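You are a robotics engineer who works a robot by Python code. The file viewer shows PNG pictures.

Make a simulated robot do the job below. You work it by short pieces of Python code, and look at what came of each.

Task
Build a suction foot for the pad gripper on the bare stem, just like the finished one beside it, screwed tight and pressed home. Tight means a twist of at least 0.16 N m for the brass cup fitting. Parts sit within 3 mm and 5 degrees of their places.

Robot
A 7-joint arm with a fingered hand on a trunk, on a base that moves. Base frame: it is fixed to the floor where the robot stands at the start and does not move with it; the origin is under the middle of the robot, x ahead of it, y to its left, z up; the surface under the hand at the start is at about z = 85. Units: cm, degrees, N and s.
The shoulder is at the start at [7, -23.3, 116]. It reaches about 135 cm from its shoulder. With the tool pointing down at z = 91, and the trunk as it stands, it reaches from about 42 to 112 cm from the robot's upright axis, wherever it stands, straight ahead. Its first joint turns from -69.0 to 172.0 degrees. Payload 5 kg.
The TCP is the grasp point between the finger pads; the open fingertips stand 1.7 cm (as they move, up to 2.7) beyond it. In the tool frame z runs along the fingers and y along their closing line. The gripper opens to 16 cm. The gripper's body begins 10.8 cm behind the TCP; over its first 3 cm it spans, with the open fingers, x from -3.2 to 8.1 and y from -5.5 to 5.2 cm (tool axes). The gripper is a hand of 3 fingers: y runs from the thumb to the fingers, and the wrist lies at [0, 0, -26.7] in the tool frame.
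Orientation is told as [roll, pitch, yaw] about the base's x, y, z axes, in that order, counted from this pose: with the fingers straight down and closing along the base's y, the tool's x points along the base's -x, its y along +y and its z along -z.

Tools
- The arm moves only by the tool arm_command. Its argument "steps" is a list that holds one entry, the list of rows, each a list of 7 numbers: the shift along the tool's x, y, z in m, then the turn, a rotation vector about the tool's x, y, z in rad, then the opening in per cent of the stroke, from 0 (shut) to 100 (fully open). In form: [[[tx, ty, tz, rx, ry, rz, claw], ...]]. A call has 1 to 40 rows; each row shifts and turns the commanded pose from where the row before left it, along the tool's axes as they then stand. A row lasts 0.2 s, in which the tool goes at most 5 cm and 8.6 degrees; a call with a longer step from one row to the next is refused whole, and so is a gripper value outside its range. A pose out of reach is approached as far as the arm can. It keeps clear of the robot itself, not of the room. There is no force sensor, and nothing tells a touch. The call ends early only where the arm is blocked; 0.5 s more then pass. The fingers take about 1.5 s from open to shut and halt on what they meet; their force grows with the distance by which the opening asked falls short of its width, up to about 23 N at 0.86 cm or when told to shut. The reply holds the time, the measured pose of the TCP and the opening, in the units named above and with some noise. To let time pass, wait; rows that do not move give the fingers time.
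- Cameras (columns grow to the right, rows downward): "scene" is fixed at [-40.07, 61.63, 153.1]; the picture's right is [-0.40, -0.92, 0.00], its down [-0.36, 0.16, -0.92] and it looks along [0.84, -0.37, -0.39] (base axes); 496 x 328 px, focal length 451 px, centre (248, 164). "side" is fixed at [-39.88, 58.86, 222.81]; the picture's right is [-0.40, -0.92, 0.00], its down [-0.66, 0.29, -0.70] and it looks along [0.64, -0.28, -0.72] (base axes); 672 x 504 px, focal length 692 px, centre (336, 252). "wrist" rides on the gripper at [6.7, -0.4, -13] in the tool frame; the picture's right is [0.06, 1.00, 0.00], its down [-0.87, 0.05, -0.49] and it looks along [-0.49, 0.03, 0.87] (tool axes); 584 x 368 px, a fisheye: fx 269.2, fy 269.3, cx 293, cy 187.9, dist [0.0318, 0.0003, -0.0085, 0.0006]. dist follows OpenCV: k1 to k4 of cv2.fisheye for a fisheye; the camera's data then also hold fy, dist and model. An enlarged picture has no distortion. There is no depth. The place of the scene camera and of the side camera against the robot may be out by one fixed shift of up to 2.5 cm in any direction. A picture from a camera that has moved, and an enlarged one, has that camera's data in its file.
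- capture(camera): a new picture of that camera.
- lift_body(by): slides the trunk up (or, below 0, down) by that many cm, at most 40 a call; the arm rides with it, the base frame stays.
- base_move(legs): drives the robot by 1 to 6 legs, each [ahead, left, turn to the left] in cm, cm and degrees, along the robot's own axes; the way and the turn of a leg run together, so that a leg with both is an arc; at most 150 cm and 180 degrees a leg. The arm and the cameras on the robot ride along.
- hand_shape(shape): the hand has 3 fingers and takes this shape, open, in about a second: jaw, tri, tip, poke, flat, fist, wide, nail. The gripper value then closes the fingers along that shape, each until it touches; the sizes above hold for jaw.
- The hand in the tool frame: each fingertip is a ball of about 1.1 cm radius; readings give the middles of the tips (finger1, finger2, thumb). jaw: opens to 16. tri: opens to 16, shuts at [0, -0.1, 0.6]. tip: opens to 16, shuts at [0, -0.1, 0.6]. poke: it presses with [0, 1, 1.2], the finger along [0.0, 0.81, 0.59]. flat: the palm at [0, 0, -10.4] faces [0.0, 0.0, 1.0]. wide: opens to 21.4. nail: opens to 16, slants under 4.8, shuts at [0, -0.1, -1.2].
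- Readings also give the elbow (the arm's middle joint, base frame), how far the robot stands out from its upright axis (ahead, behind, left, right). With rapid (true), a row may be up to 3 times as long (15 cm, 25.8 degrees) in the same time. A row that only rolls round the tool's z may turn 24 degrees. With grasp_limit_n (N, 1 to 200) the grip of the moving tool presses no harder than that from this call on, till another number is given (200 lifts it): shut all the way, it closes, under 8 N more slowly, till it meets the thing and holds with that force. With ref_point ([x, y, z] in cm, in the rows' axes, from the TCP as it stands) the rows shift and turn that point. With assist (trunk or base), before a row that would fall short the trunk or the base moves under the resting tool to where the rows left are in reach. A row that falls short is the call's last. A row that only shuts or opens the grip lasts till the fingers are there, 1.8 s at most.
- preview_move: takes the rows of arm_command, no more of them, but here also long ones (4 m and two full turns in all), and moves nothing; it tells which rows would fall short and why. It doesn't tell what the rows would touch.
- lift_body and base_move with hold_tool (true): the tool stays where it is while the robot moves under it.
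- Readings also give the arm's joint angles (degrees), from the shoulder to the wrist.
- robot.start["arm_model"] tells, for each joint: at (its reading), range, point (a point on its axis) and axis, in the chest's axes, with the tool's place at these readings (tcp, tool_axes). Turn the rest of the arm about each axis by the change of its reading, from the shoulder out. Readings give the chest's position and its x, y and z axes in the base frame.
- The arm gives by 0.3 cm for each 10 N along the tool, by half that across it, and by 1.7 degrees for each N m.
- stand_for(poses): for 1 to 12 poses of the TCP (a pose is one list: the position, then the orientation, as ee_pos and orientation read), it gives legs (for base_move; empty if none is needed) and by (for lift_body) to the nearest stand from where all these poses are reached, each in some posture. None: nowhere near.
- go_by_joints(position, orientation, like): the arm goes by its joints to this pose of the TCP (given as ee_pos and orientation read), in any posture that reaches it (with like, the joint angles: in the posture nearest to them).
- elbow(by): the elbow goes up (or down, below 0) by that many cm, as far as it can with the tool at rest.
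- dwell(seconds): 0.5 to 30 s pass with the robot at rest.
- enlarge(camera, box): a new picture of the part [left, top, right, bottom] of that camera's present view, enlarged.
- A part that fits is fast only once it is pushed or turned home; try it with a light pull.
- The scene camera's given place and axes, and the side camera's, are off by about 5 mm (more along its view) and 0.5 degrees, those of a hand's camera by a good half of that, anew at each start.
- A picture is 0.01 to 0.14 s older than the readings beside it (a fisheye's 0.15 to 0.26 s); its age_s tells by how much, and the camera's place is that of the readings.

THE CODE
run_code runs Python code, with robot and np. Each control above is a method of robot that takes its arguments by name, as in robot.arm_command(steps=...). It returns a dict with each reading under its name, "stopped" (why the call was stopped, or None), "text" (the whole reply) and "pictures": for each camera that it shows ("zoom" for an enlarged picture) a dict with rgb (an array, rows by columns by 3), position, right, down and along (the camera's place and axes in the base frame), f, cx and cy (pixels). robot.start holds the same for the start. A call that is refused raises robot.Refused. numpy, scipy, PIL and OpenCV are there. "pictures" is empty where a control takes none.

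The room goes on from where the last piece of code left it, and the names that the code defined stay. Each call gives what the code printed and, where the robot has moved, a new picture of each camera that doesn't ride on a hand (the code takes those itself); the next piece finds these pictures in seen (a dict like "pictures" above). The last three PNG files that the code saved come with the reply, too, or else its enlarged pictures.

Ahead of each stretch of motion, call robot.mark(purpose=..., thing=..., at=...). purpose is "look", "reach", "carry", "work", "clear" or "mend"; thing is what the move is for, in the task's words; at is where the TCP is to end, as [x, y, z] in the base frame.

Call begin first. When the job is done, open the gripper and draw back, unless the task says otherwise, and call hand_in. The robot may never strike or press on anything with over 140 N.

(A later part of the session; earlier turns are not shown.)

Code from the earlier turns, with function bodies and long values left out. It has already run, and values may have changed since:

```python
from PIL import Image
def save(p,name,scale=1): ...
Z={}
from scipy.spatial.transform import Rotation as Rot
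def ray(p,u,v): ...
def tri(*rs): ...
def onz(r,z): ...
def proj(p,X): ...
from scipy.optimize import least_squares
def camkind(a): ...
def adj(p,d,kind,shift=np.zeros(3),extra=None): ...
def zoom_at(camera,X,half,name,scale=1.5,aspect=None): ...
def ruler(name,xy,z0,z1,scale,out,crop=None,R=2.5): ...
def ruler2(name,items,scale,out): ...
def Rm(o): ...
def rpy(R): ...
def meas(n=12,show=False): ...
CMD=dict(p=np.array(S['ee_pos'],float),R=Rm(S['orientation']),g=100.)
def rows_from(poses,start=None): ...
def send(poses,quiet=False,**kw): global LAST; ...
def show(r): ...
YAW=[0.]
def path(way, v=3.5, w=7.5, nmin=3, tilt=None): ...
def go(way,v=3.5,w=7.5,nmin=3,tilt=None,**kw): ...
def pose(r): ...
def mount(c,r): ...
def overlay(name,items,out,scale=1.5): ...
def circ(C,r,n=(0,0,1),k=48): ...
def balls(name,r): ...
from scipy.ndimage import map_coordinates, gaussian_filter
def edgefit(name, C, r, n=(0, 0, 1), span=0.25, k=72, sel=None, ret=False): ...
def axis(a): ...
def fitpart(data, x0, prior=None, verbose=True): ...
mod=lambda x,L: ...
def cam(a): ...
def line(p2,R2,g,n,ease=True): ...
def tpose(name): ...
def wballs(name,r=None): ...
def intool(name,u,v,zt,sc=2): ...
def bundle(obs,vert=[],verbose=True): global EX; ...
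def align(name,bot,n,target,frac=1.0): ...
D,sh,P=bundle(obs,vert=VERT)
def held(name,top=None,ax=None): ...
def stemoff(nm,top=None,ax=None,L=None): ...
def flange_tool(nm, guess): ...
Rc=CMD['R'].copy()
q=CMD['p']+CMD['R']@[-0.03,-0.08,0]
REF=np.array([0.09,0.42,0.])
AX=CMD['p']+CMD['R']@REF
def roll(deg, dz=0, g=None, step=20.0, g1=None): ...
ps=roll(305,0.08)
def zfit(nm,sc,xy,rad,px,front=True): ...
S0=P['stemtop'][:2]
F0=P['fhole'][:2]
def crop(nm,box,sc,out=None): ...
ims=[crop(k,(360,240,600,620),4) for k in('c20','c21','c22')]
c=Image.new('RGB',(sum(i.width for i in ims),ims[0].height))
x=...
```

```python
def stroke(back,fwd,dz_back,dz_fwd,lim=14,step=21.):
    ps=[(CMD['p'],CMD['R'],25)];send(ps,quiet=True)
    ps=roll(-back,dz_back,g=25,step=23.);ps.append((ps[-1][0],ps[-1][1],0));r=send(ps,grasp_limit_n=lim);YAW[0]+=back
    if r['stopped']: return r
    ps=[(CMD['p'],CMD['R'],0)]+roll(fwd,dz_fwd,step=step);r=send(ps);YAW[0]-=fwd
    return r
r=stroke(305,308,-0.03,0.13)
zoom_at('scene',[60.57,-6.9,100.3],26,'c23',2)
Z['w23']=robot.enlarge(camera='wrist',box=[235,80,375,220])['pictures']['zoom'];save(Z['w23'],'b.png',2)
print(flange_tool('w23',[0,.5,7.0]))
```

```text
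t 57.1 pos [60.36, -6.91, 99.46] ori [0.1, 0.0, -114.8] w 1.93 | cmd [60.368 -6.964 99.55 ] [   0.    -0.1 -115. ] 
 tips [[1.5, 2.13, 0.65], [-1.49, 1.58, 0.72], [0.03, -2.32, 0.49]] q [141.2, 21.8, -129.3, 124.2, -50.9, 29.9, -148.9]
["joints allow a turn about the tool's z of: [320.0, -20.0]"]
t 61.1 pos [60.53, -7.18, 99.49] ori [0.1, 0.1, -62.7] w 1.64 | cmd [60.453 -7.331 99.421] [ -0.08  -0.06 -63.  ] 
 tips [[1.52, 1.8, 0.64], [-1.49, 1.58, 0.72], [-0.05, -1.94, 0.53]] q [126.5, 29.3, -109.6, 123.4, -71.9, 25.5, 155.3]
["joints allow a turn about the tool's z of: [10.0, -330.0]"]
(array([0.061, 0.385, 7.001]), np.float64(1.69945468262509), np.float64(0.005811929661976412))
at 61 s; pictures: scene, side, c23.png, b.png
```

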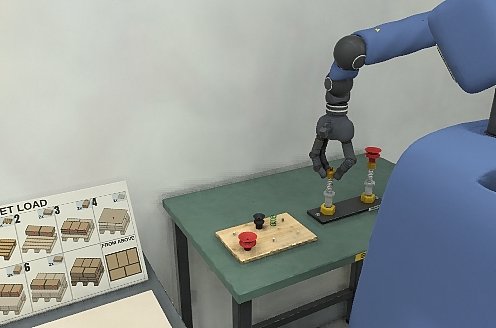

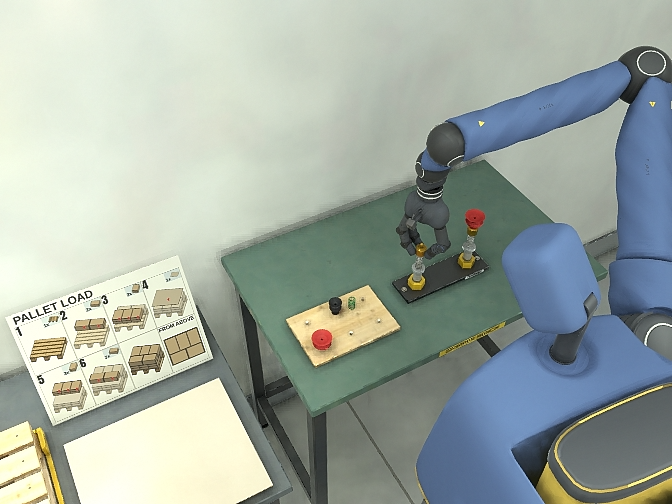

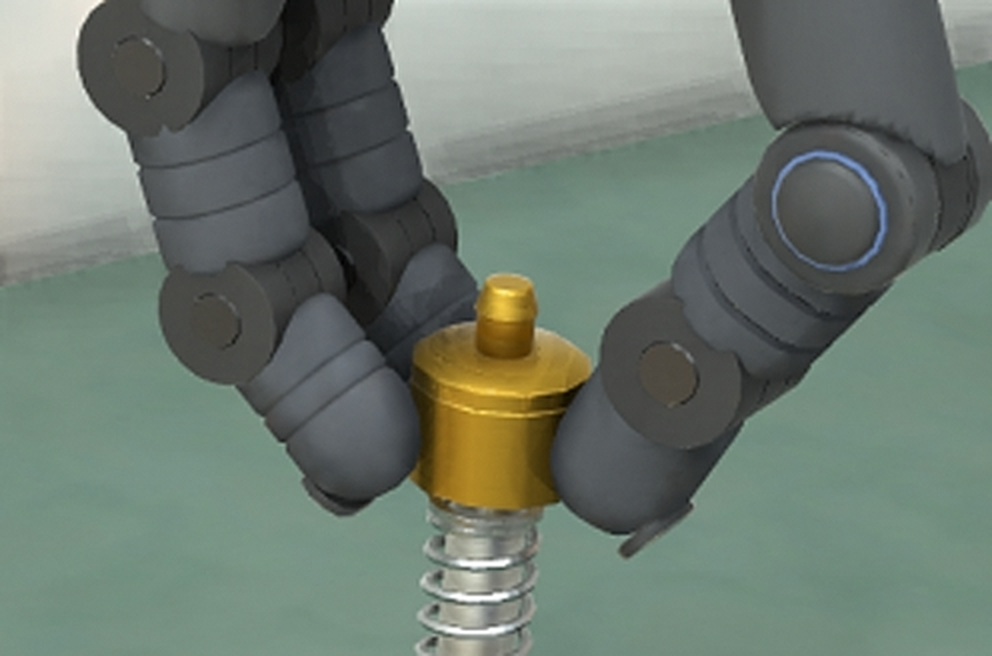

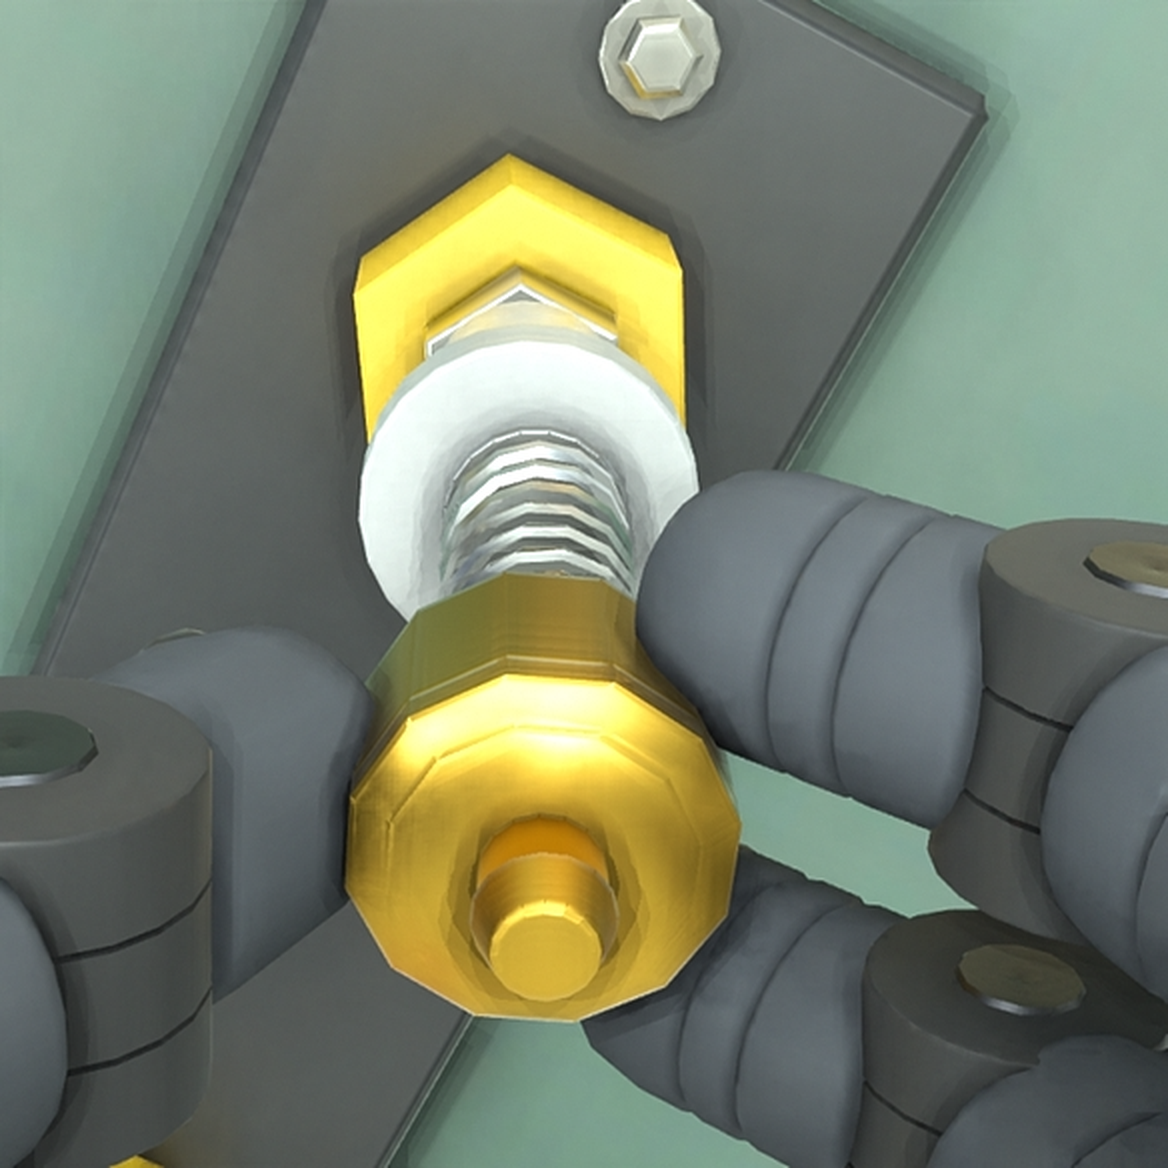

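```python
send([(CMD['p'],CMD['R'],25)],quiet=True)
zoom_at('scene',[60.57,-6.9,100.3],26,'c24',2)
Z['w24']=robot.enlarge(camera='wrist',box=[235,80,375,220])['pictures']['zoom']
print(flange_tool('w24',[0,.5,7.0]))
r=send(roll(-308,-0.05,g=25,step=23.));YAW[0]+=308
zoom_at('scene',[60.57,-6.9,100.3],26,'c25',2)
Z['w25']=robot.enlarge(camera='wrist',box=[235,80,375,220])['pictures']['zoom']
print(flange_tool('w25',[0,.5,7.0]))
c=Image.new('RGB',(1752,876))
for i,k in enumerate(['w24','w25']): c.paste(Image.fromarray(Z[k]['rgb'].astype('uint8')).resize((876,876),Image.BICUBIC),(876*i,0))
c.save('b.png')
```

```text
(array([0.078, 0.462, 7.   ]), np.float64(1.7022757306898502), np.float64(0.004429644932596788))
t 66.0 pos [60.24, -6.78, 99.5] ori [0.2, -0.1, -114.6] w 4.05 | cmd [60.368 -6.964 99.47 ] [   0.    -0.1 -115. ] 
 tips [[1.53, 3.08, 0.61], [-1.47, 3.09, 0.64], [0.01, -3.21, 0.51]] q [140.9, 21.9, -128.9, 124.3, -51.2, 29.7, -149.0]
["joints allow a turn about the tool's z of: [320.0, -20.0]"]
(array([-0.015,  0.421,  7.   ]), np.float64(1.712637373919996), np.float64(0.006010149535938369))
at 66 s; pictures: scene, side, c24.png, c25.png, b.png
```

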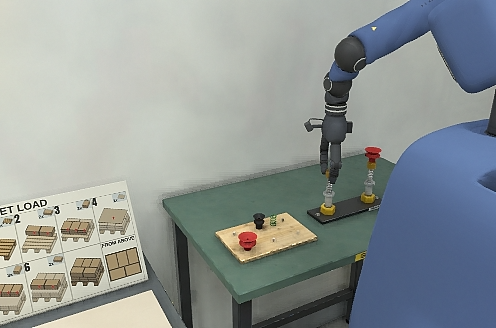

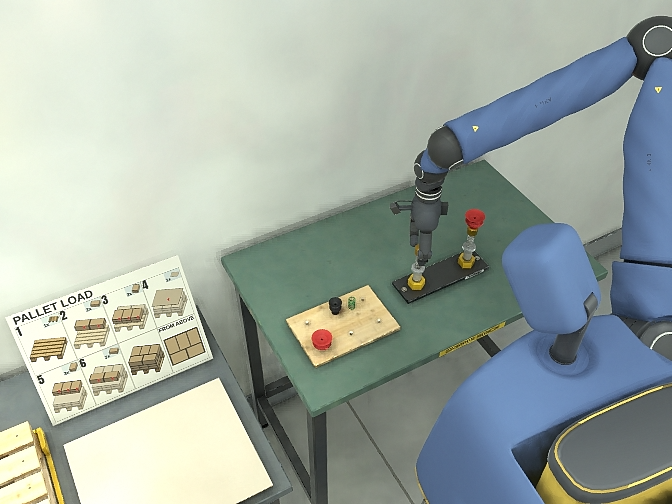

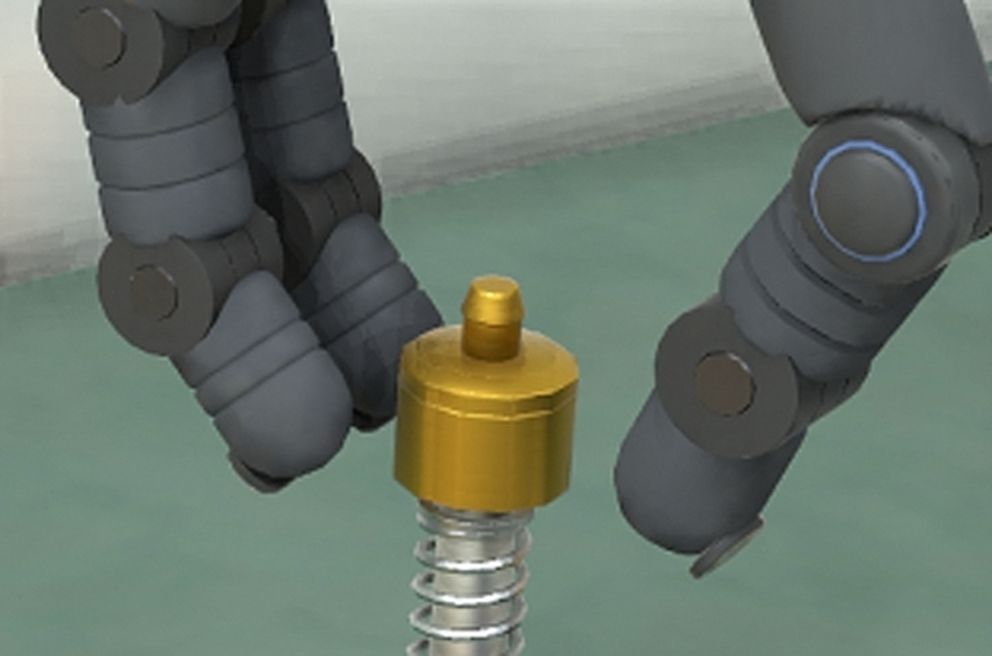

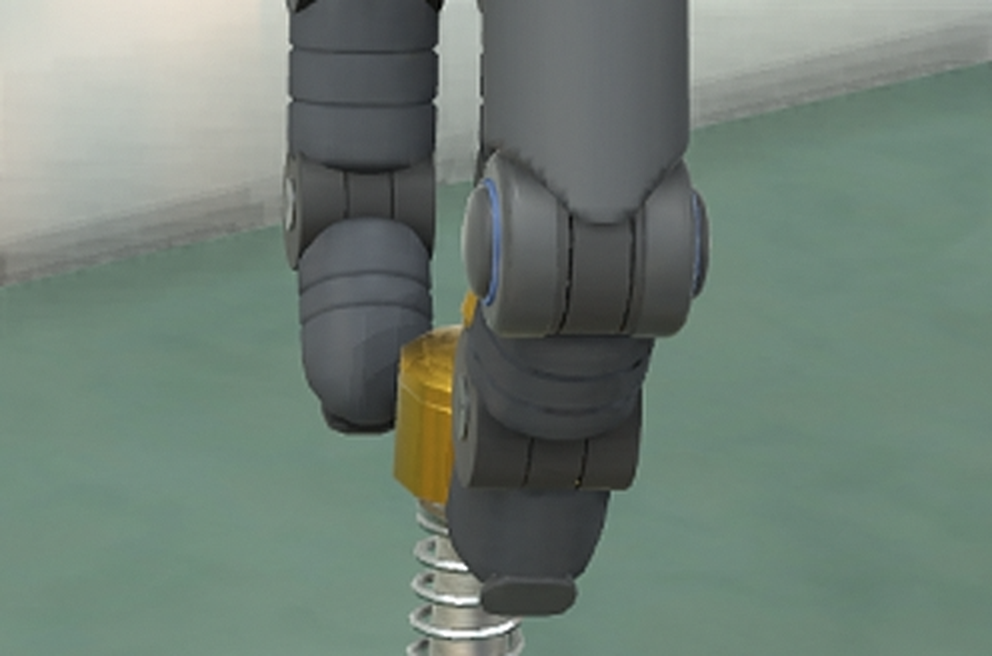

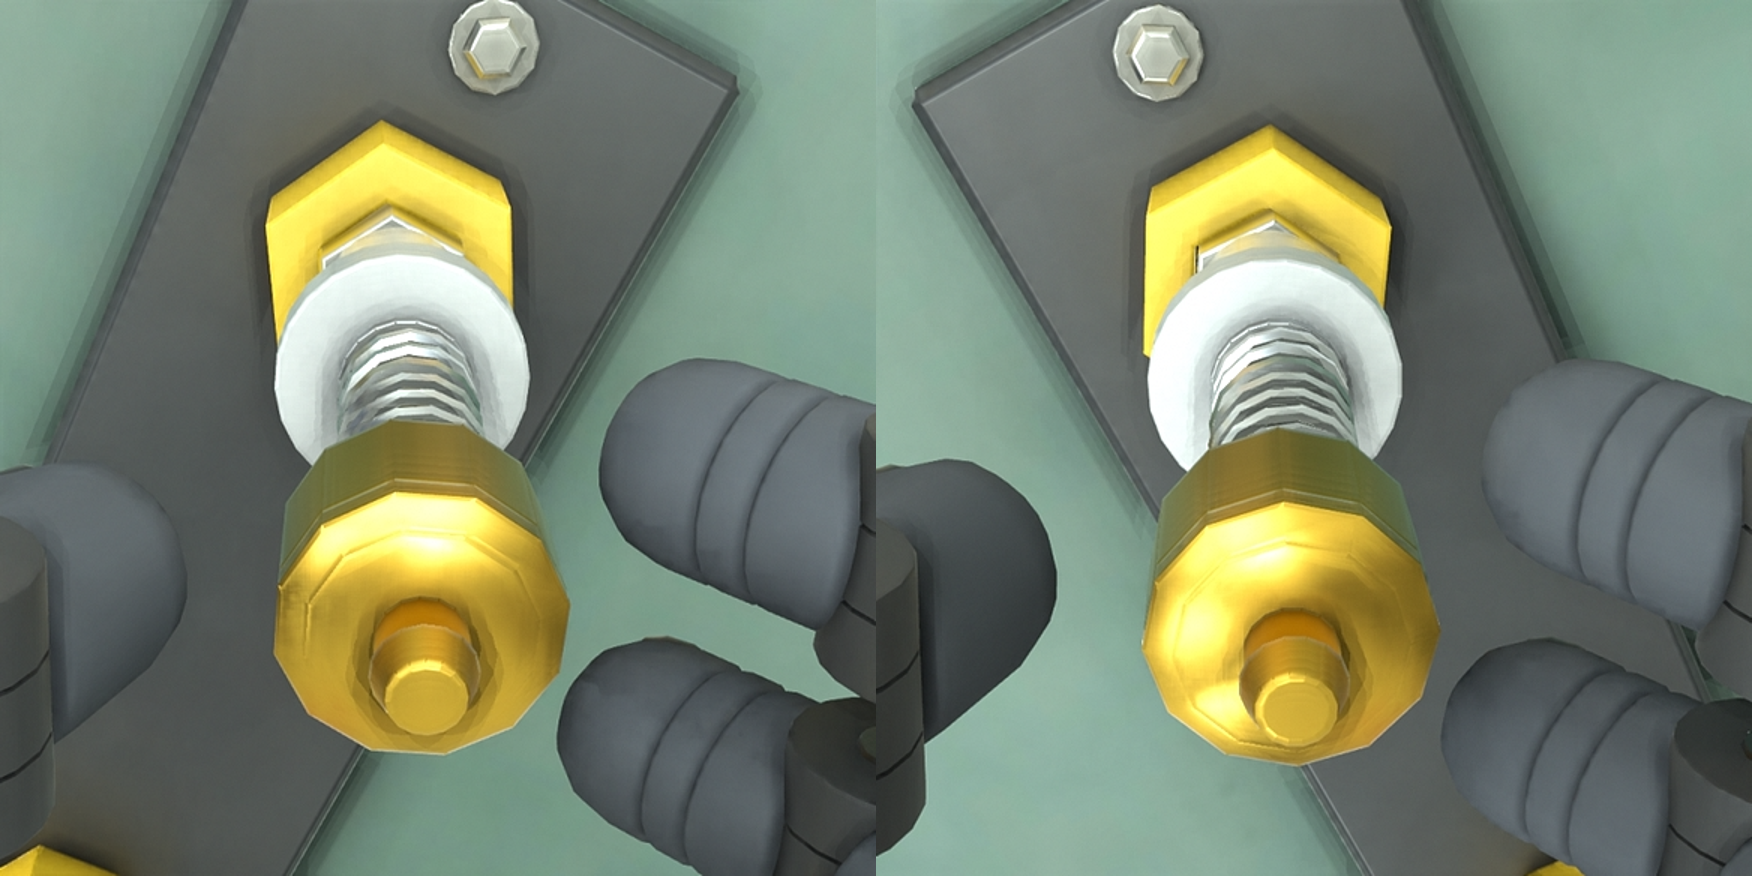

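```python
print('bottom',zfit('c24',2,S0,1.33,[(490,512)]),'barb',zfit('c24',2,S0,0,[(493,285)]),'groove',zfit('c24',2,S0,1.33,[(485,419)]))
p1=CMD['p']+CMD['R']@[0,0.08,-0.06];REF=np.array([0.09,0.34,0])
r=send([(p1,CMD['R'],23),(p1,CMD['R'],0),(p1,CMD['R'],0)],grasp_limit_n=14)
Z['w26']=robot.enlarge(camera='wrist',box=[235,80,375,220])['pictures']['zoom']
ps=roll(185,0.15,step=21.);ps.append(ps[-1]);r=send(ps);YAW[0]-=185
zoom_at('scene',[60.57,-6.9,100.3],26,'c27',2)
Z['w27']=robot.enlarge(camera='wrist',box=[235,80,375,220])['pictures']['zoom']
def pair(*ks,out='b.png'):
    c=Image.new('RGB',(876*len(ks),876))
    for i,k in enumerate(ks): c.paste(Image.fromarray(Z[k]['rgb'].astype('uint8')).resize((876,876),Image.BICUBIC),(876*i,0))
    c.save(out)
pair('w26','w27')
```

```text
bottom [97.744] barb [100.962] groove [99.295]
t 67.9 pos [60.42, -6.74, 99.52] ori [0.1, -0.1, -114.6] w 1.71 | cmd [60.441 -6.997 99.53 ] [   0.    -0.1 -115. ] 
 tips [[1.51, 2.05, 0.61], [-1.51, 1.82, 0.58], [0.02, -1.94, 0.47]] q [140.8, 21.9, -128.9, 124.1, -51.3, 29.8, -149.1]
["joints allow a turn about the tool's z of: [320.0, -20.0]"]
t 70.5 pos [61.14, -6.96, 99.33] ori [-0.1, 0.2, 60.0] w 1.7 | cmd [61.126 -7.152 99.38 ] [-0.01  0.1  60.  ] 
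 tips [[1.53, 1.87, 0.64], [-1.51, 1.82, 0.58], [0.02, -1.88, 0.48]] q [131.5, 26.9, -116.8, 122.6, -65.2, 27.1, 33.0]
["joints allow a turn about the tool's z of: [140.0, -210.0]"]
at 71 s; pictures: scene, side, c27.png, b.png
```

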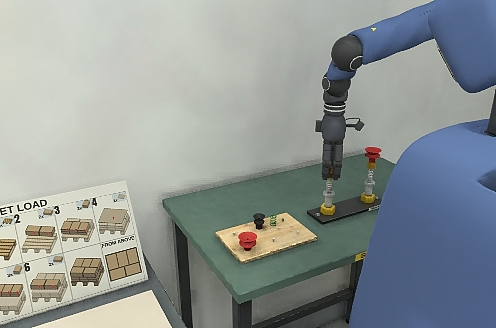

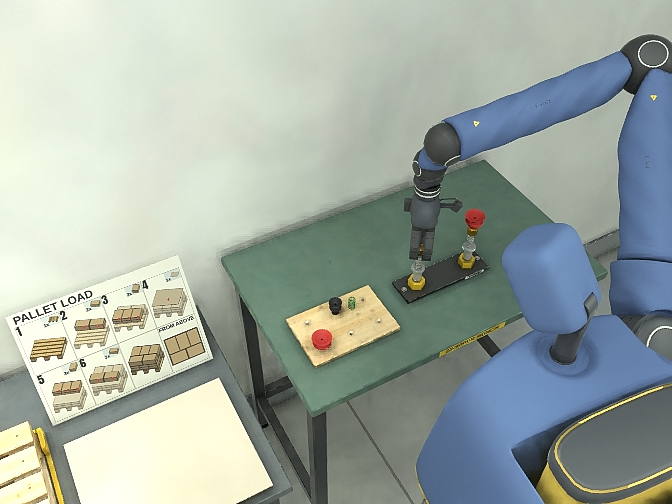

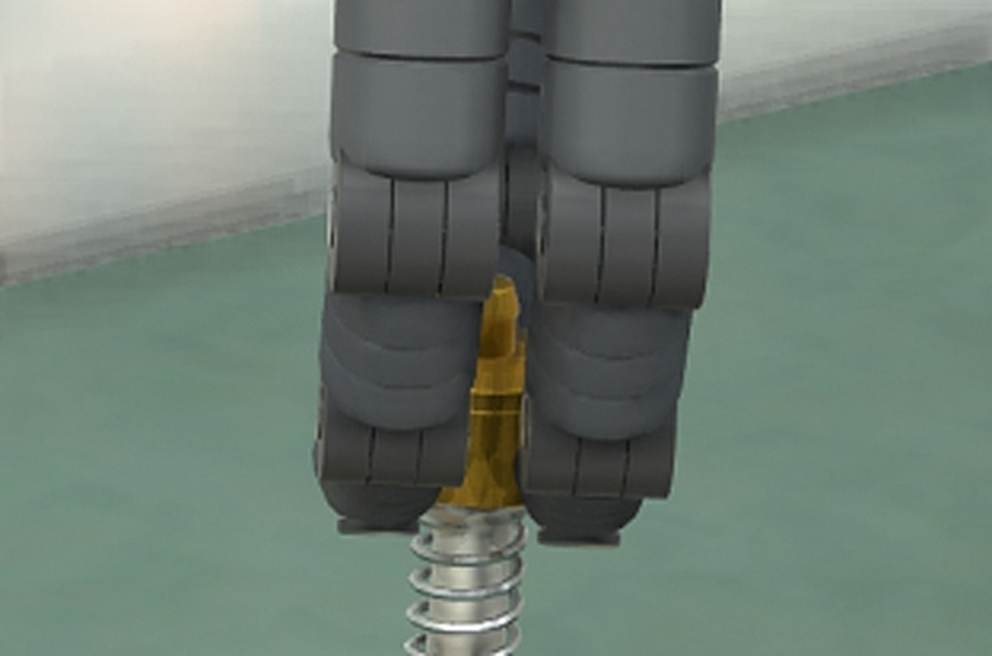

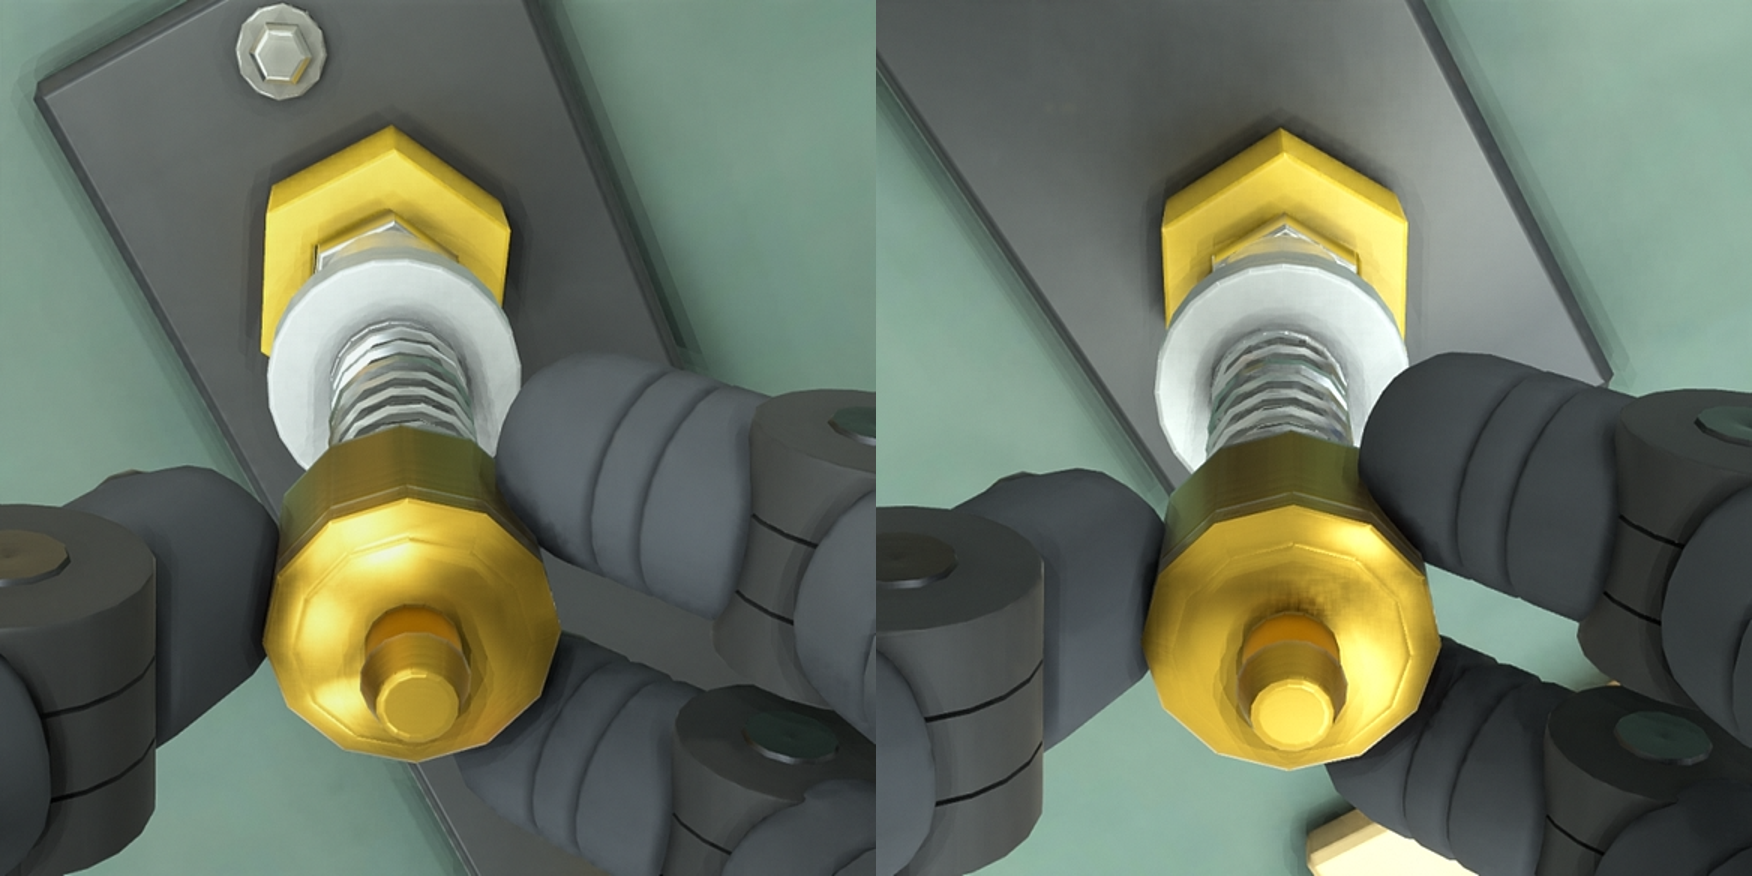

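```python
def strip(ks,box,sc,out='a.png'):
    ims=[crop(k,box,sc) for k in ks]
    c=Image.new('RGB',(sum(i.width for i in ims),ims[0].height));x=0
    for i in ims:c.paste(i,(x,0));x+=i.width
    c.save(out)
strip(['c22','c24','c27'],(400,250,580,650),6)
zoom_at('side',[60.57,-6.9,98.3],36,'s27',1.5)
zoom_at('scene',[62.03,-22.9,100.3],26,'c_f3',2)
```

```text
at 71 s; pictures: a.png, s27.png, c_f3.png
```

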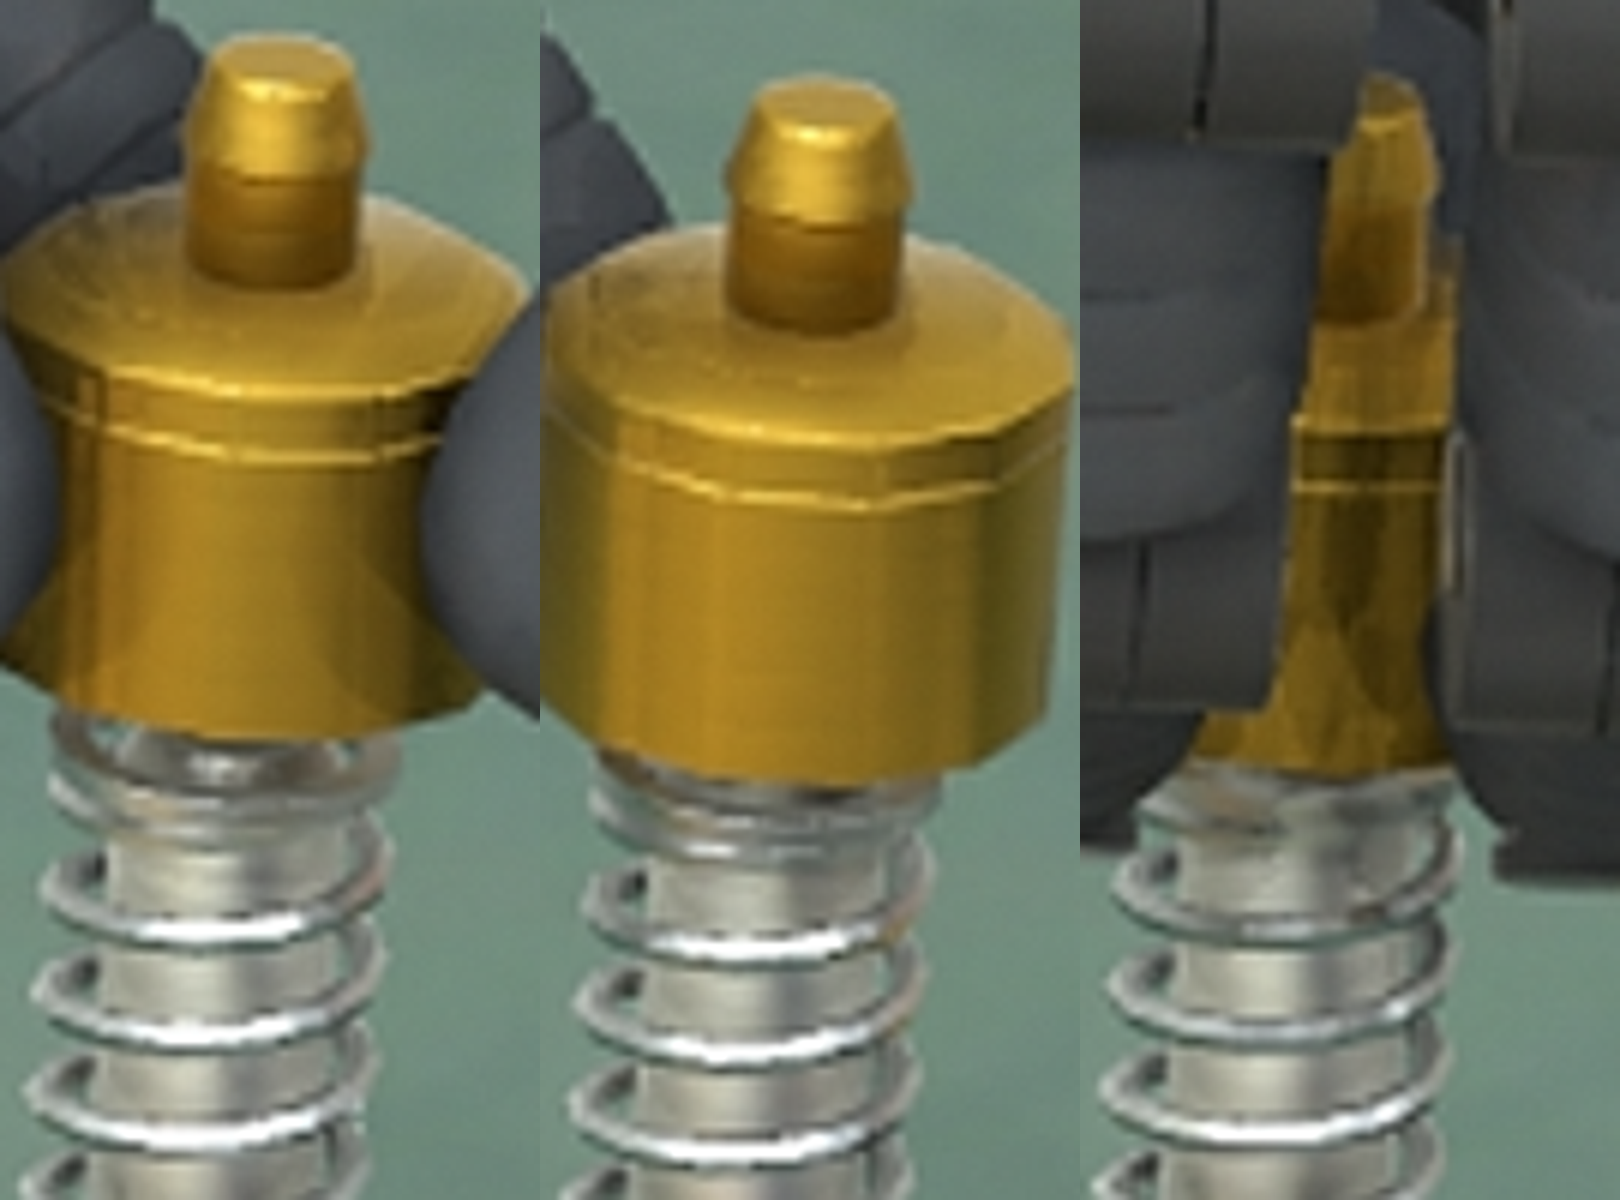

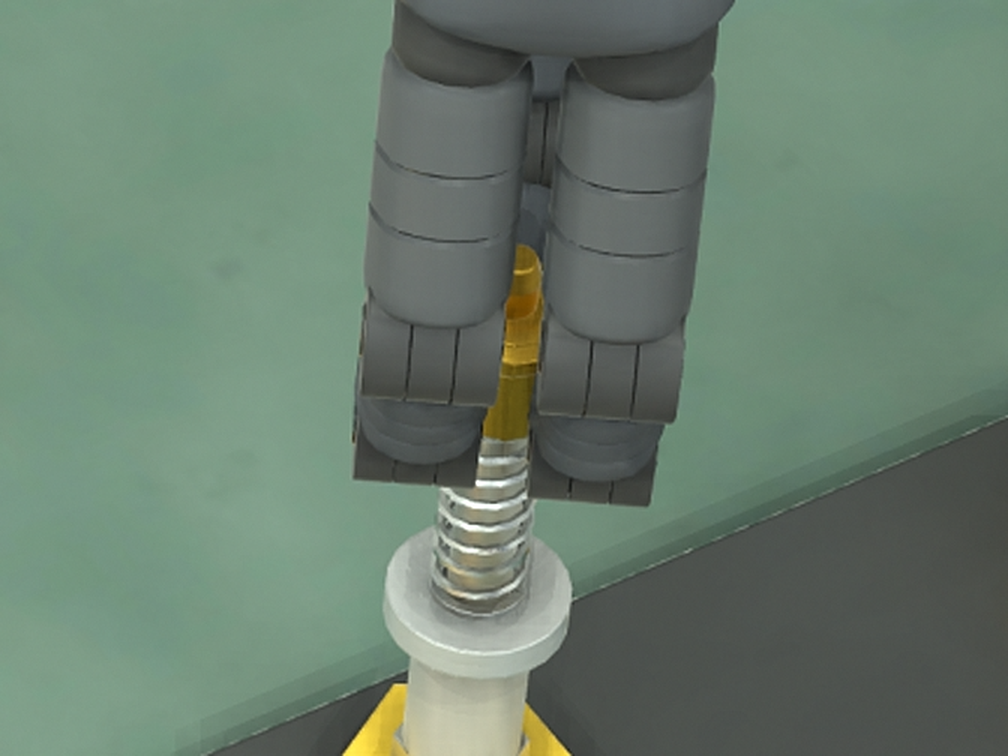

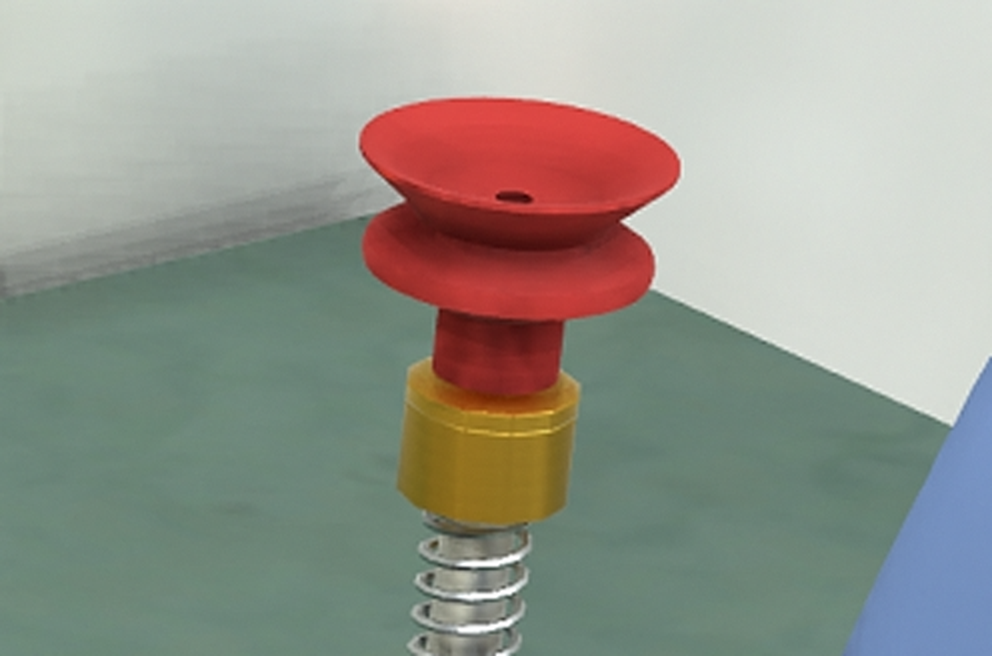

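```python
def phase(nm,guess=(0.0,0.36,-0.25)):
    # angle of the fitting's 12 corners in the tool frame (deg, mod 30; + = clockwise from above), from the far rim
    p,R=tpose(nm);c=cam(nm);im=Z[nm]['rgb'].astype(float)
    yel=gaussian_filter(im[...,0]-im[...,2],0.7)
    th=np.radians(np.arange(95,266,1.5));pts=[]
    for t in th:
        rr=np.linspace(1.0,1.75,151);X=np.array(guess)+np.outer(rr,[np.cos(t),np.sin(t),0])
        q=proj(c,p+X@R.T)-.5;v=map_coordinates(yel,[q[:,1],q[:,0]],order=1)
        i=np.where(v>28)[0]
        if len(i) and i[-1]<149: pts.append(X[i[-1],:2])
    pts=np.array(pts);best=None
    def f(x):
        d=pts-x[:2];a=(np.arctan2(d[:,1],d[:,0])-x[3])%(np.pi/6)-np.pi/12
        return np.linalg.norm(d,axis=1)*np.cos(a)-x[2]
    for a0 in np.radians([0,7.5,15,22.5]):
        s=least_squares(f,[guess[0],guess[1],1.32,a0],loss='cauchy',f_scale=0.01)
        if best is None or s.cost<best.cost:best=s
    return round(float(np.degrees(best.x[3])%30),1),best.x[:3].round(3),round(float(np.median(abs(best.fun))),4)
for k in ['w17','w21','w22','w23','w24','w25','w26','w27']: print(k,phase(k))
ps=roll(75,0.04,step=15.);ps.append(ps[-1]);r=send(ps);YAW[0]-=75
zoom_at('scene',[60.57,-6.9,97],40,'c28',2)
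Z['w28']=robot.enlarge(camera='wrist',box=[235,80,375,220])['pictures']['zoom']
print(phase('w28'));pair('w27','w28')
```

```text
w17 (10.4, array([0.135, 0.483, 1.321]), 0.0042)
w21 (10.6, array([0.095, 0.474, 1.334]), 0.0027)
w22 (8.4, array([0.061, 0.493, 1.35 ]), 0.003)
w23 (15.7, array([0.005, 0.312, 1.375]), 0.003)
w24 (15.5, array([0.147, 0.433, 1.367]), 0.0019)
w25 (22.4, array([0.033, 0.392, 1.368]), 0.002)
w26 (23.4, array([0.06 , 0.355, 1.356]), 0.0025)
w27 (27.1, array([-0.01 ,  0.408,  1.374]), 0.0035)
t 72.3 pos [60.87, -7.34, 99.32] ori [0.1, -0.3, -14.8] w 1.71 | cmd [60.786 -7.412 99.34 ] [ -0.1    0.02 -15.  ] 
 tips [[1.53, 1.87, 0.64], [-1.51, 1.82, 0.58], [0.02, -1.88, 0.48]] q [128.8, 28.6, -112.8, 123.1, -69.1, 26.1, 107.3]
["joints allow a turn about the tool's z of: [60.0, -280.0]"]
(26.8, array([-0.006,  0.406,  1.371]), 0.0025)
at 72 s; pictures: scene, side, c28.png, b.png
```

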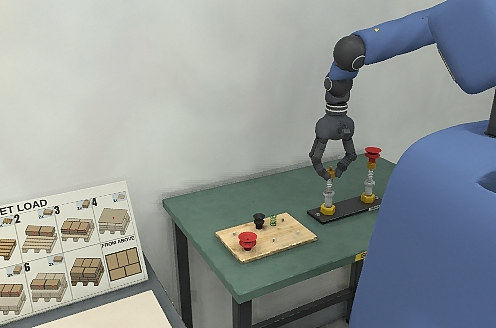

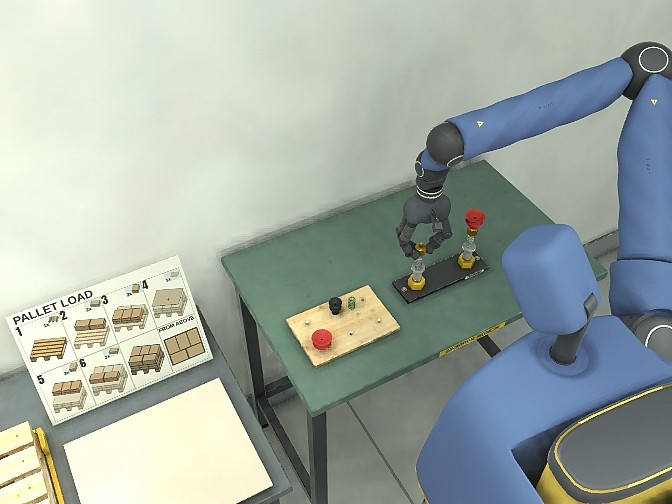

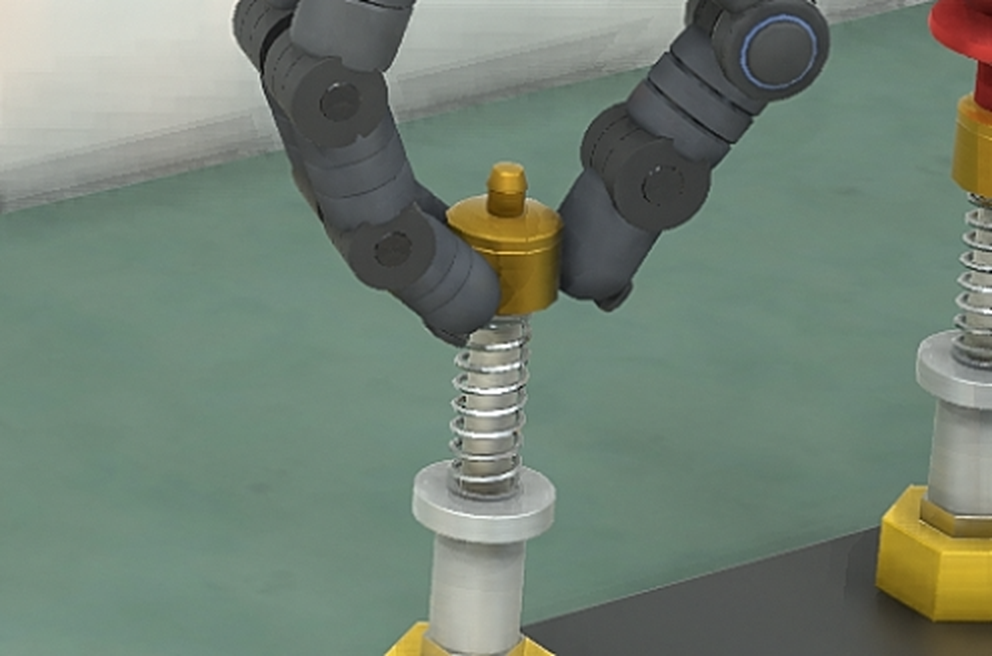

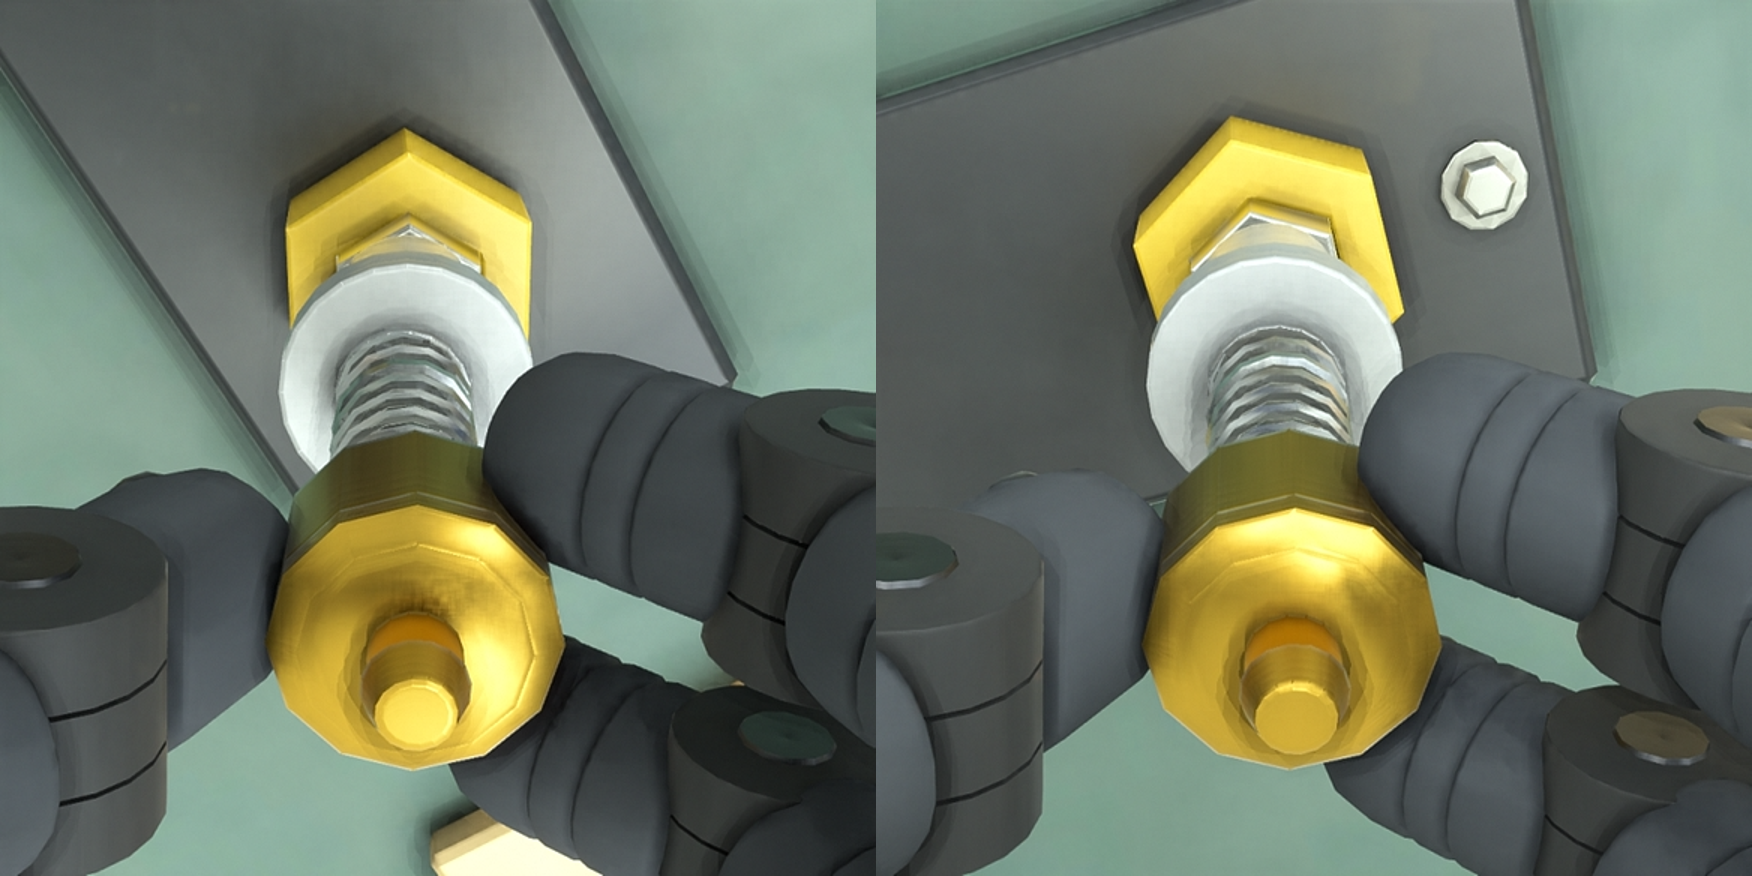

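```python
print('bottom',zfit('c28',2,S0,1.33,[(505,315)]),'flange',zfit('c28',2,S0,1.7,[(483,520)]),'barb',zfit('c28',2,S0,0,[(507,167)]))
ps=roll(50,0.03,step=13.);ps.append(ps[-1]);r=send(ps);YAW[0]-=50
zoom_at('scene',[60.57,-6.9,100.3],26,'c29',2)
Z['w29']=robot.enlarge(camera='wrist',box=[235,80,375,220])['pictures']['zoom']
print(phase('w29'));pair('w28','w29')
```

```text
bottom [97.809] flange [92.574] barb [101.045]
t 73.6 pos [60.42, -7.18, 99.27] ori [-0.2, -0.2, -64.9] w 1.71 | cmd [60.517 -7.285 99.31 ] [ -0.08  -0.06 -65.  ] 
 tips [[1.53, 1.87, 0.64], [-1.51, 1.82, 0.58], [0.02, -1.88, 0.48]] q [126.3, 29.0, -109.8, 123.1, -72.1, 25.6, 157.4]
["joints allow a turn about the tool's z of: [10.0, -330.0]"]
(26.3, array([-0.004,  0.408,  1.367]), 0.0028)
at 74 s; pictures: scene, side, c29.png, b.png
```

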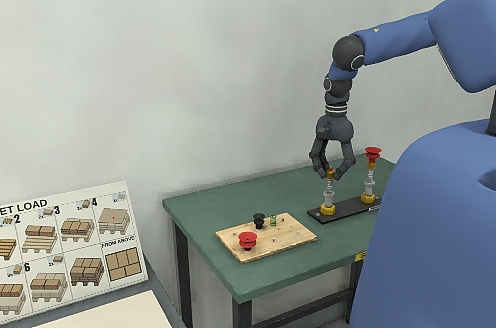

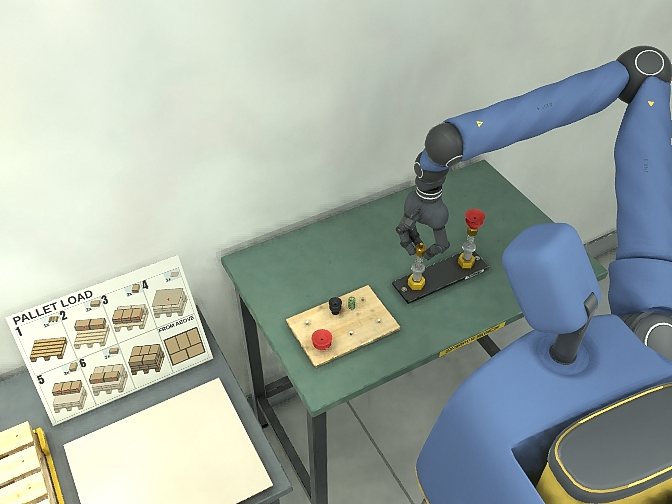

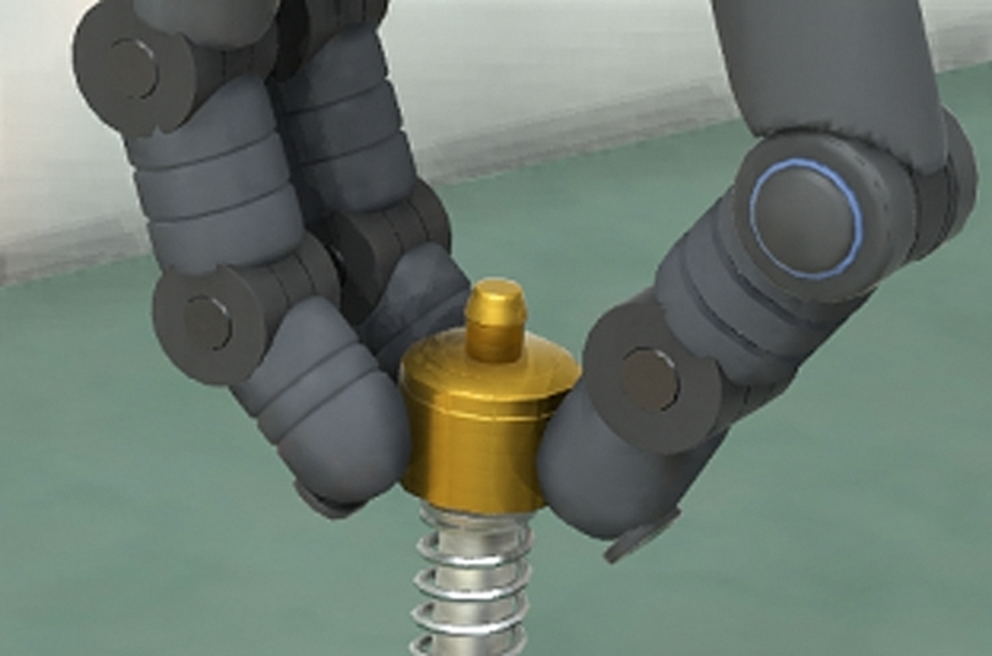

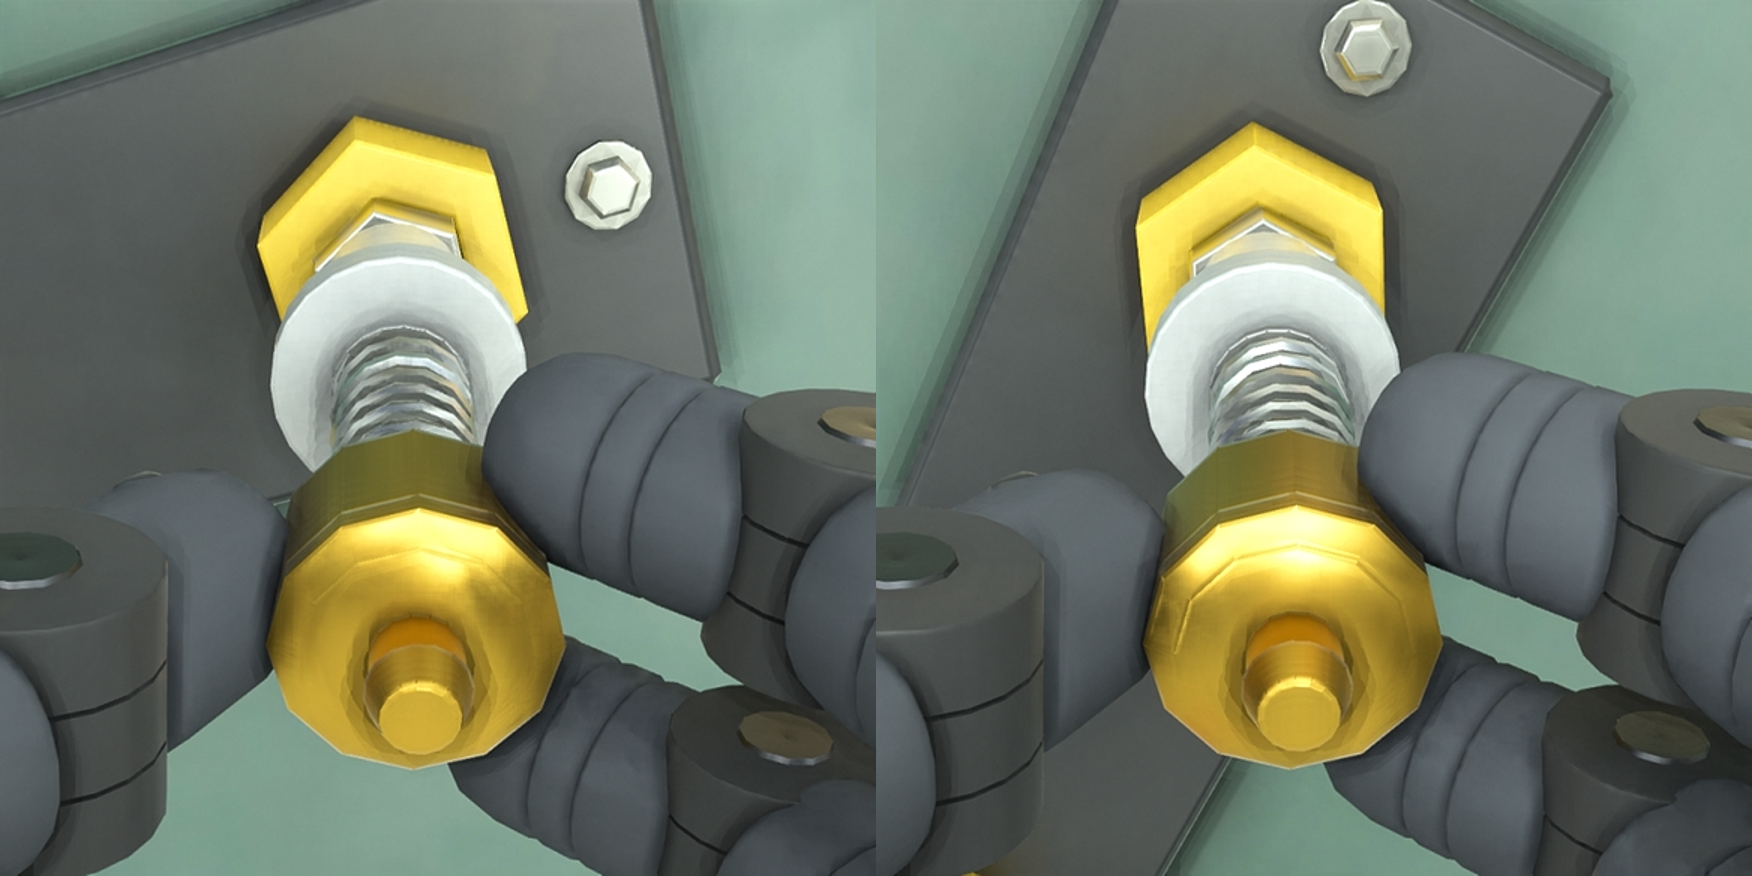

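```python
send([(CMD['p'],CMD['R'],25)],quiet=True)
zoom_at('scene',[60.57,-6.9,100.3],26,'c30',2)
zoom_at('scene',[60.57,-6.9,96],40,'c30b',2)
strip(['c24','c29','c30'],(400,250,580,650),6)
Z['w30']=robot.enlarge(camera='wrist',box=[235,80,375,220])['pictures']['zoom'];print(phase('w30'))
```

```text
(26.6, array([0.081, 0.351, 1.376]), 0.0017)
at 75 s; pictures: scene, side, c30.png, c30b.png, a.png
```

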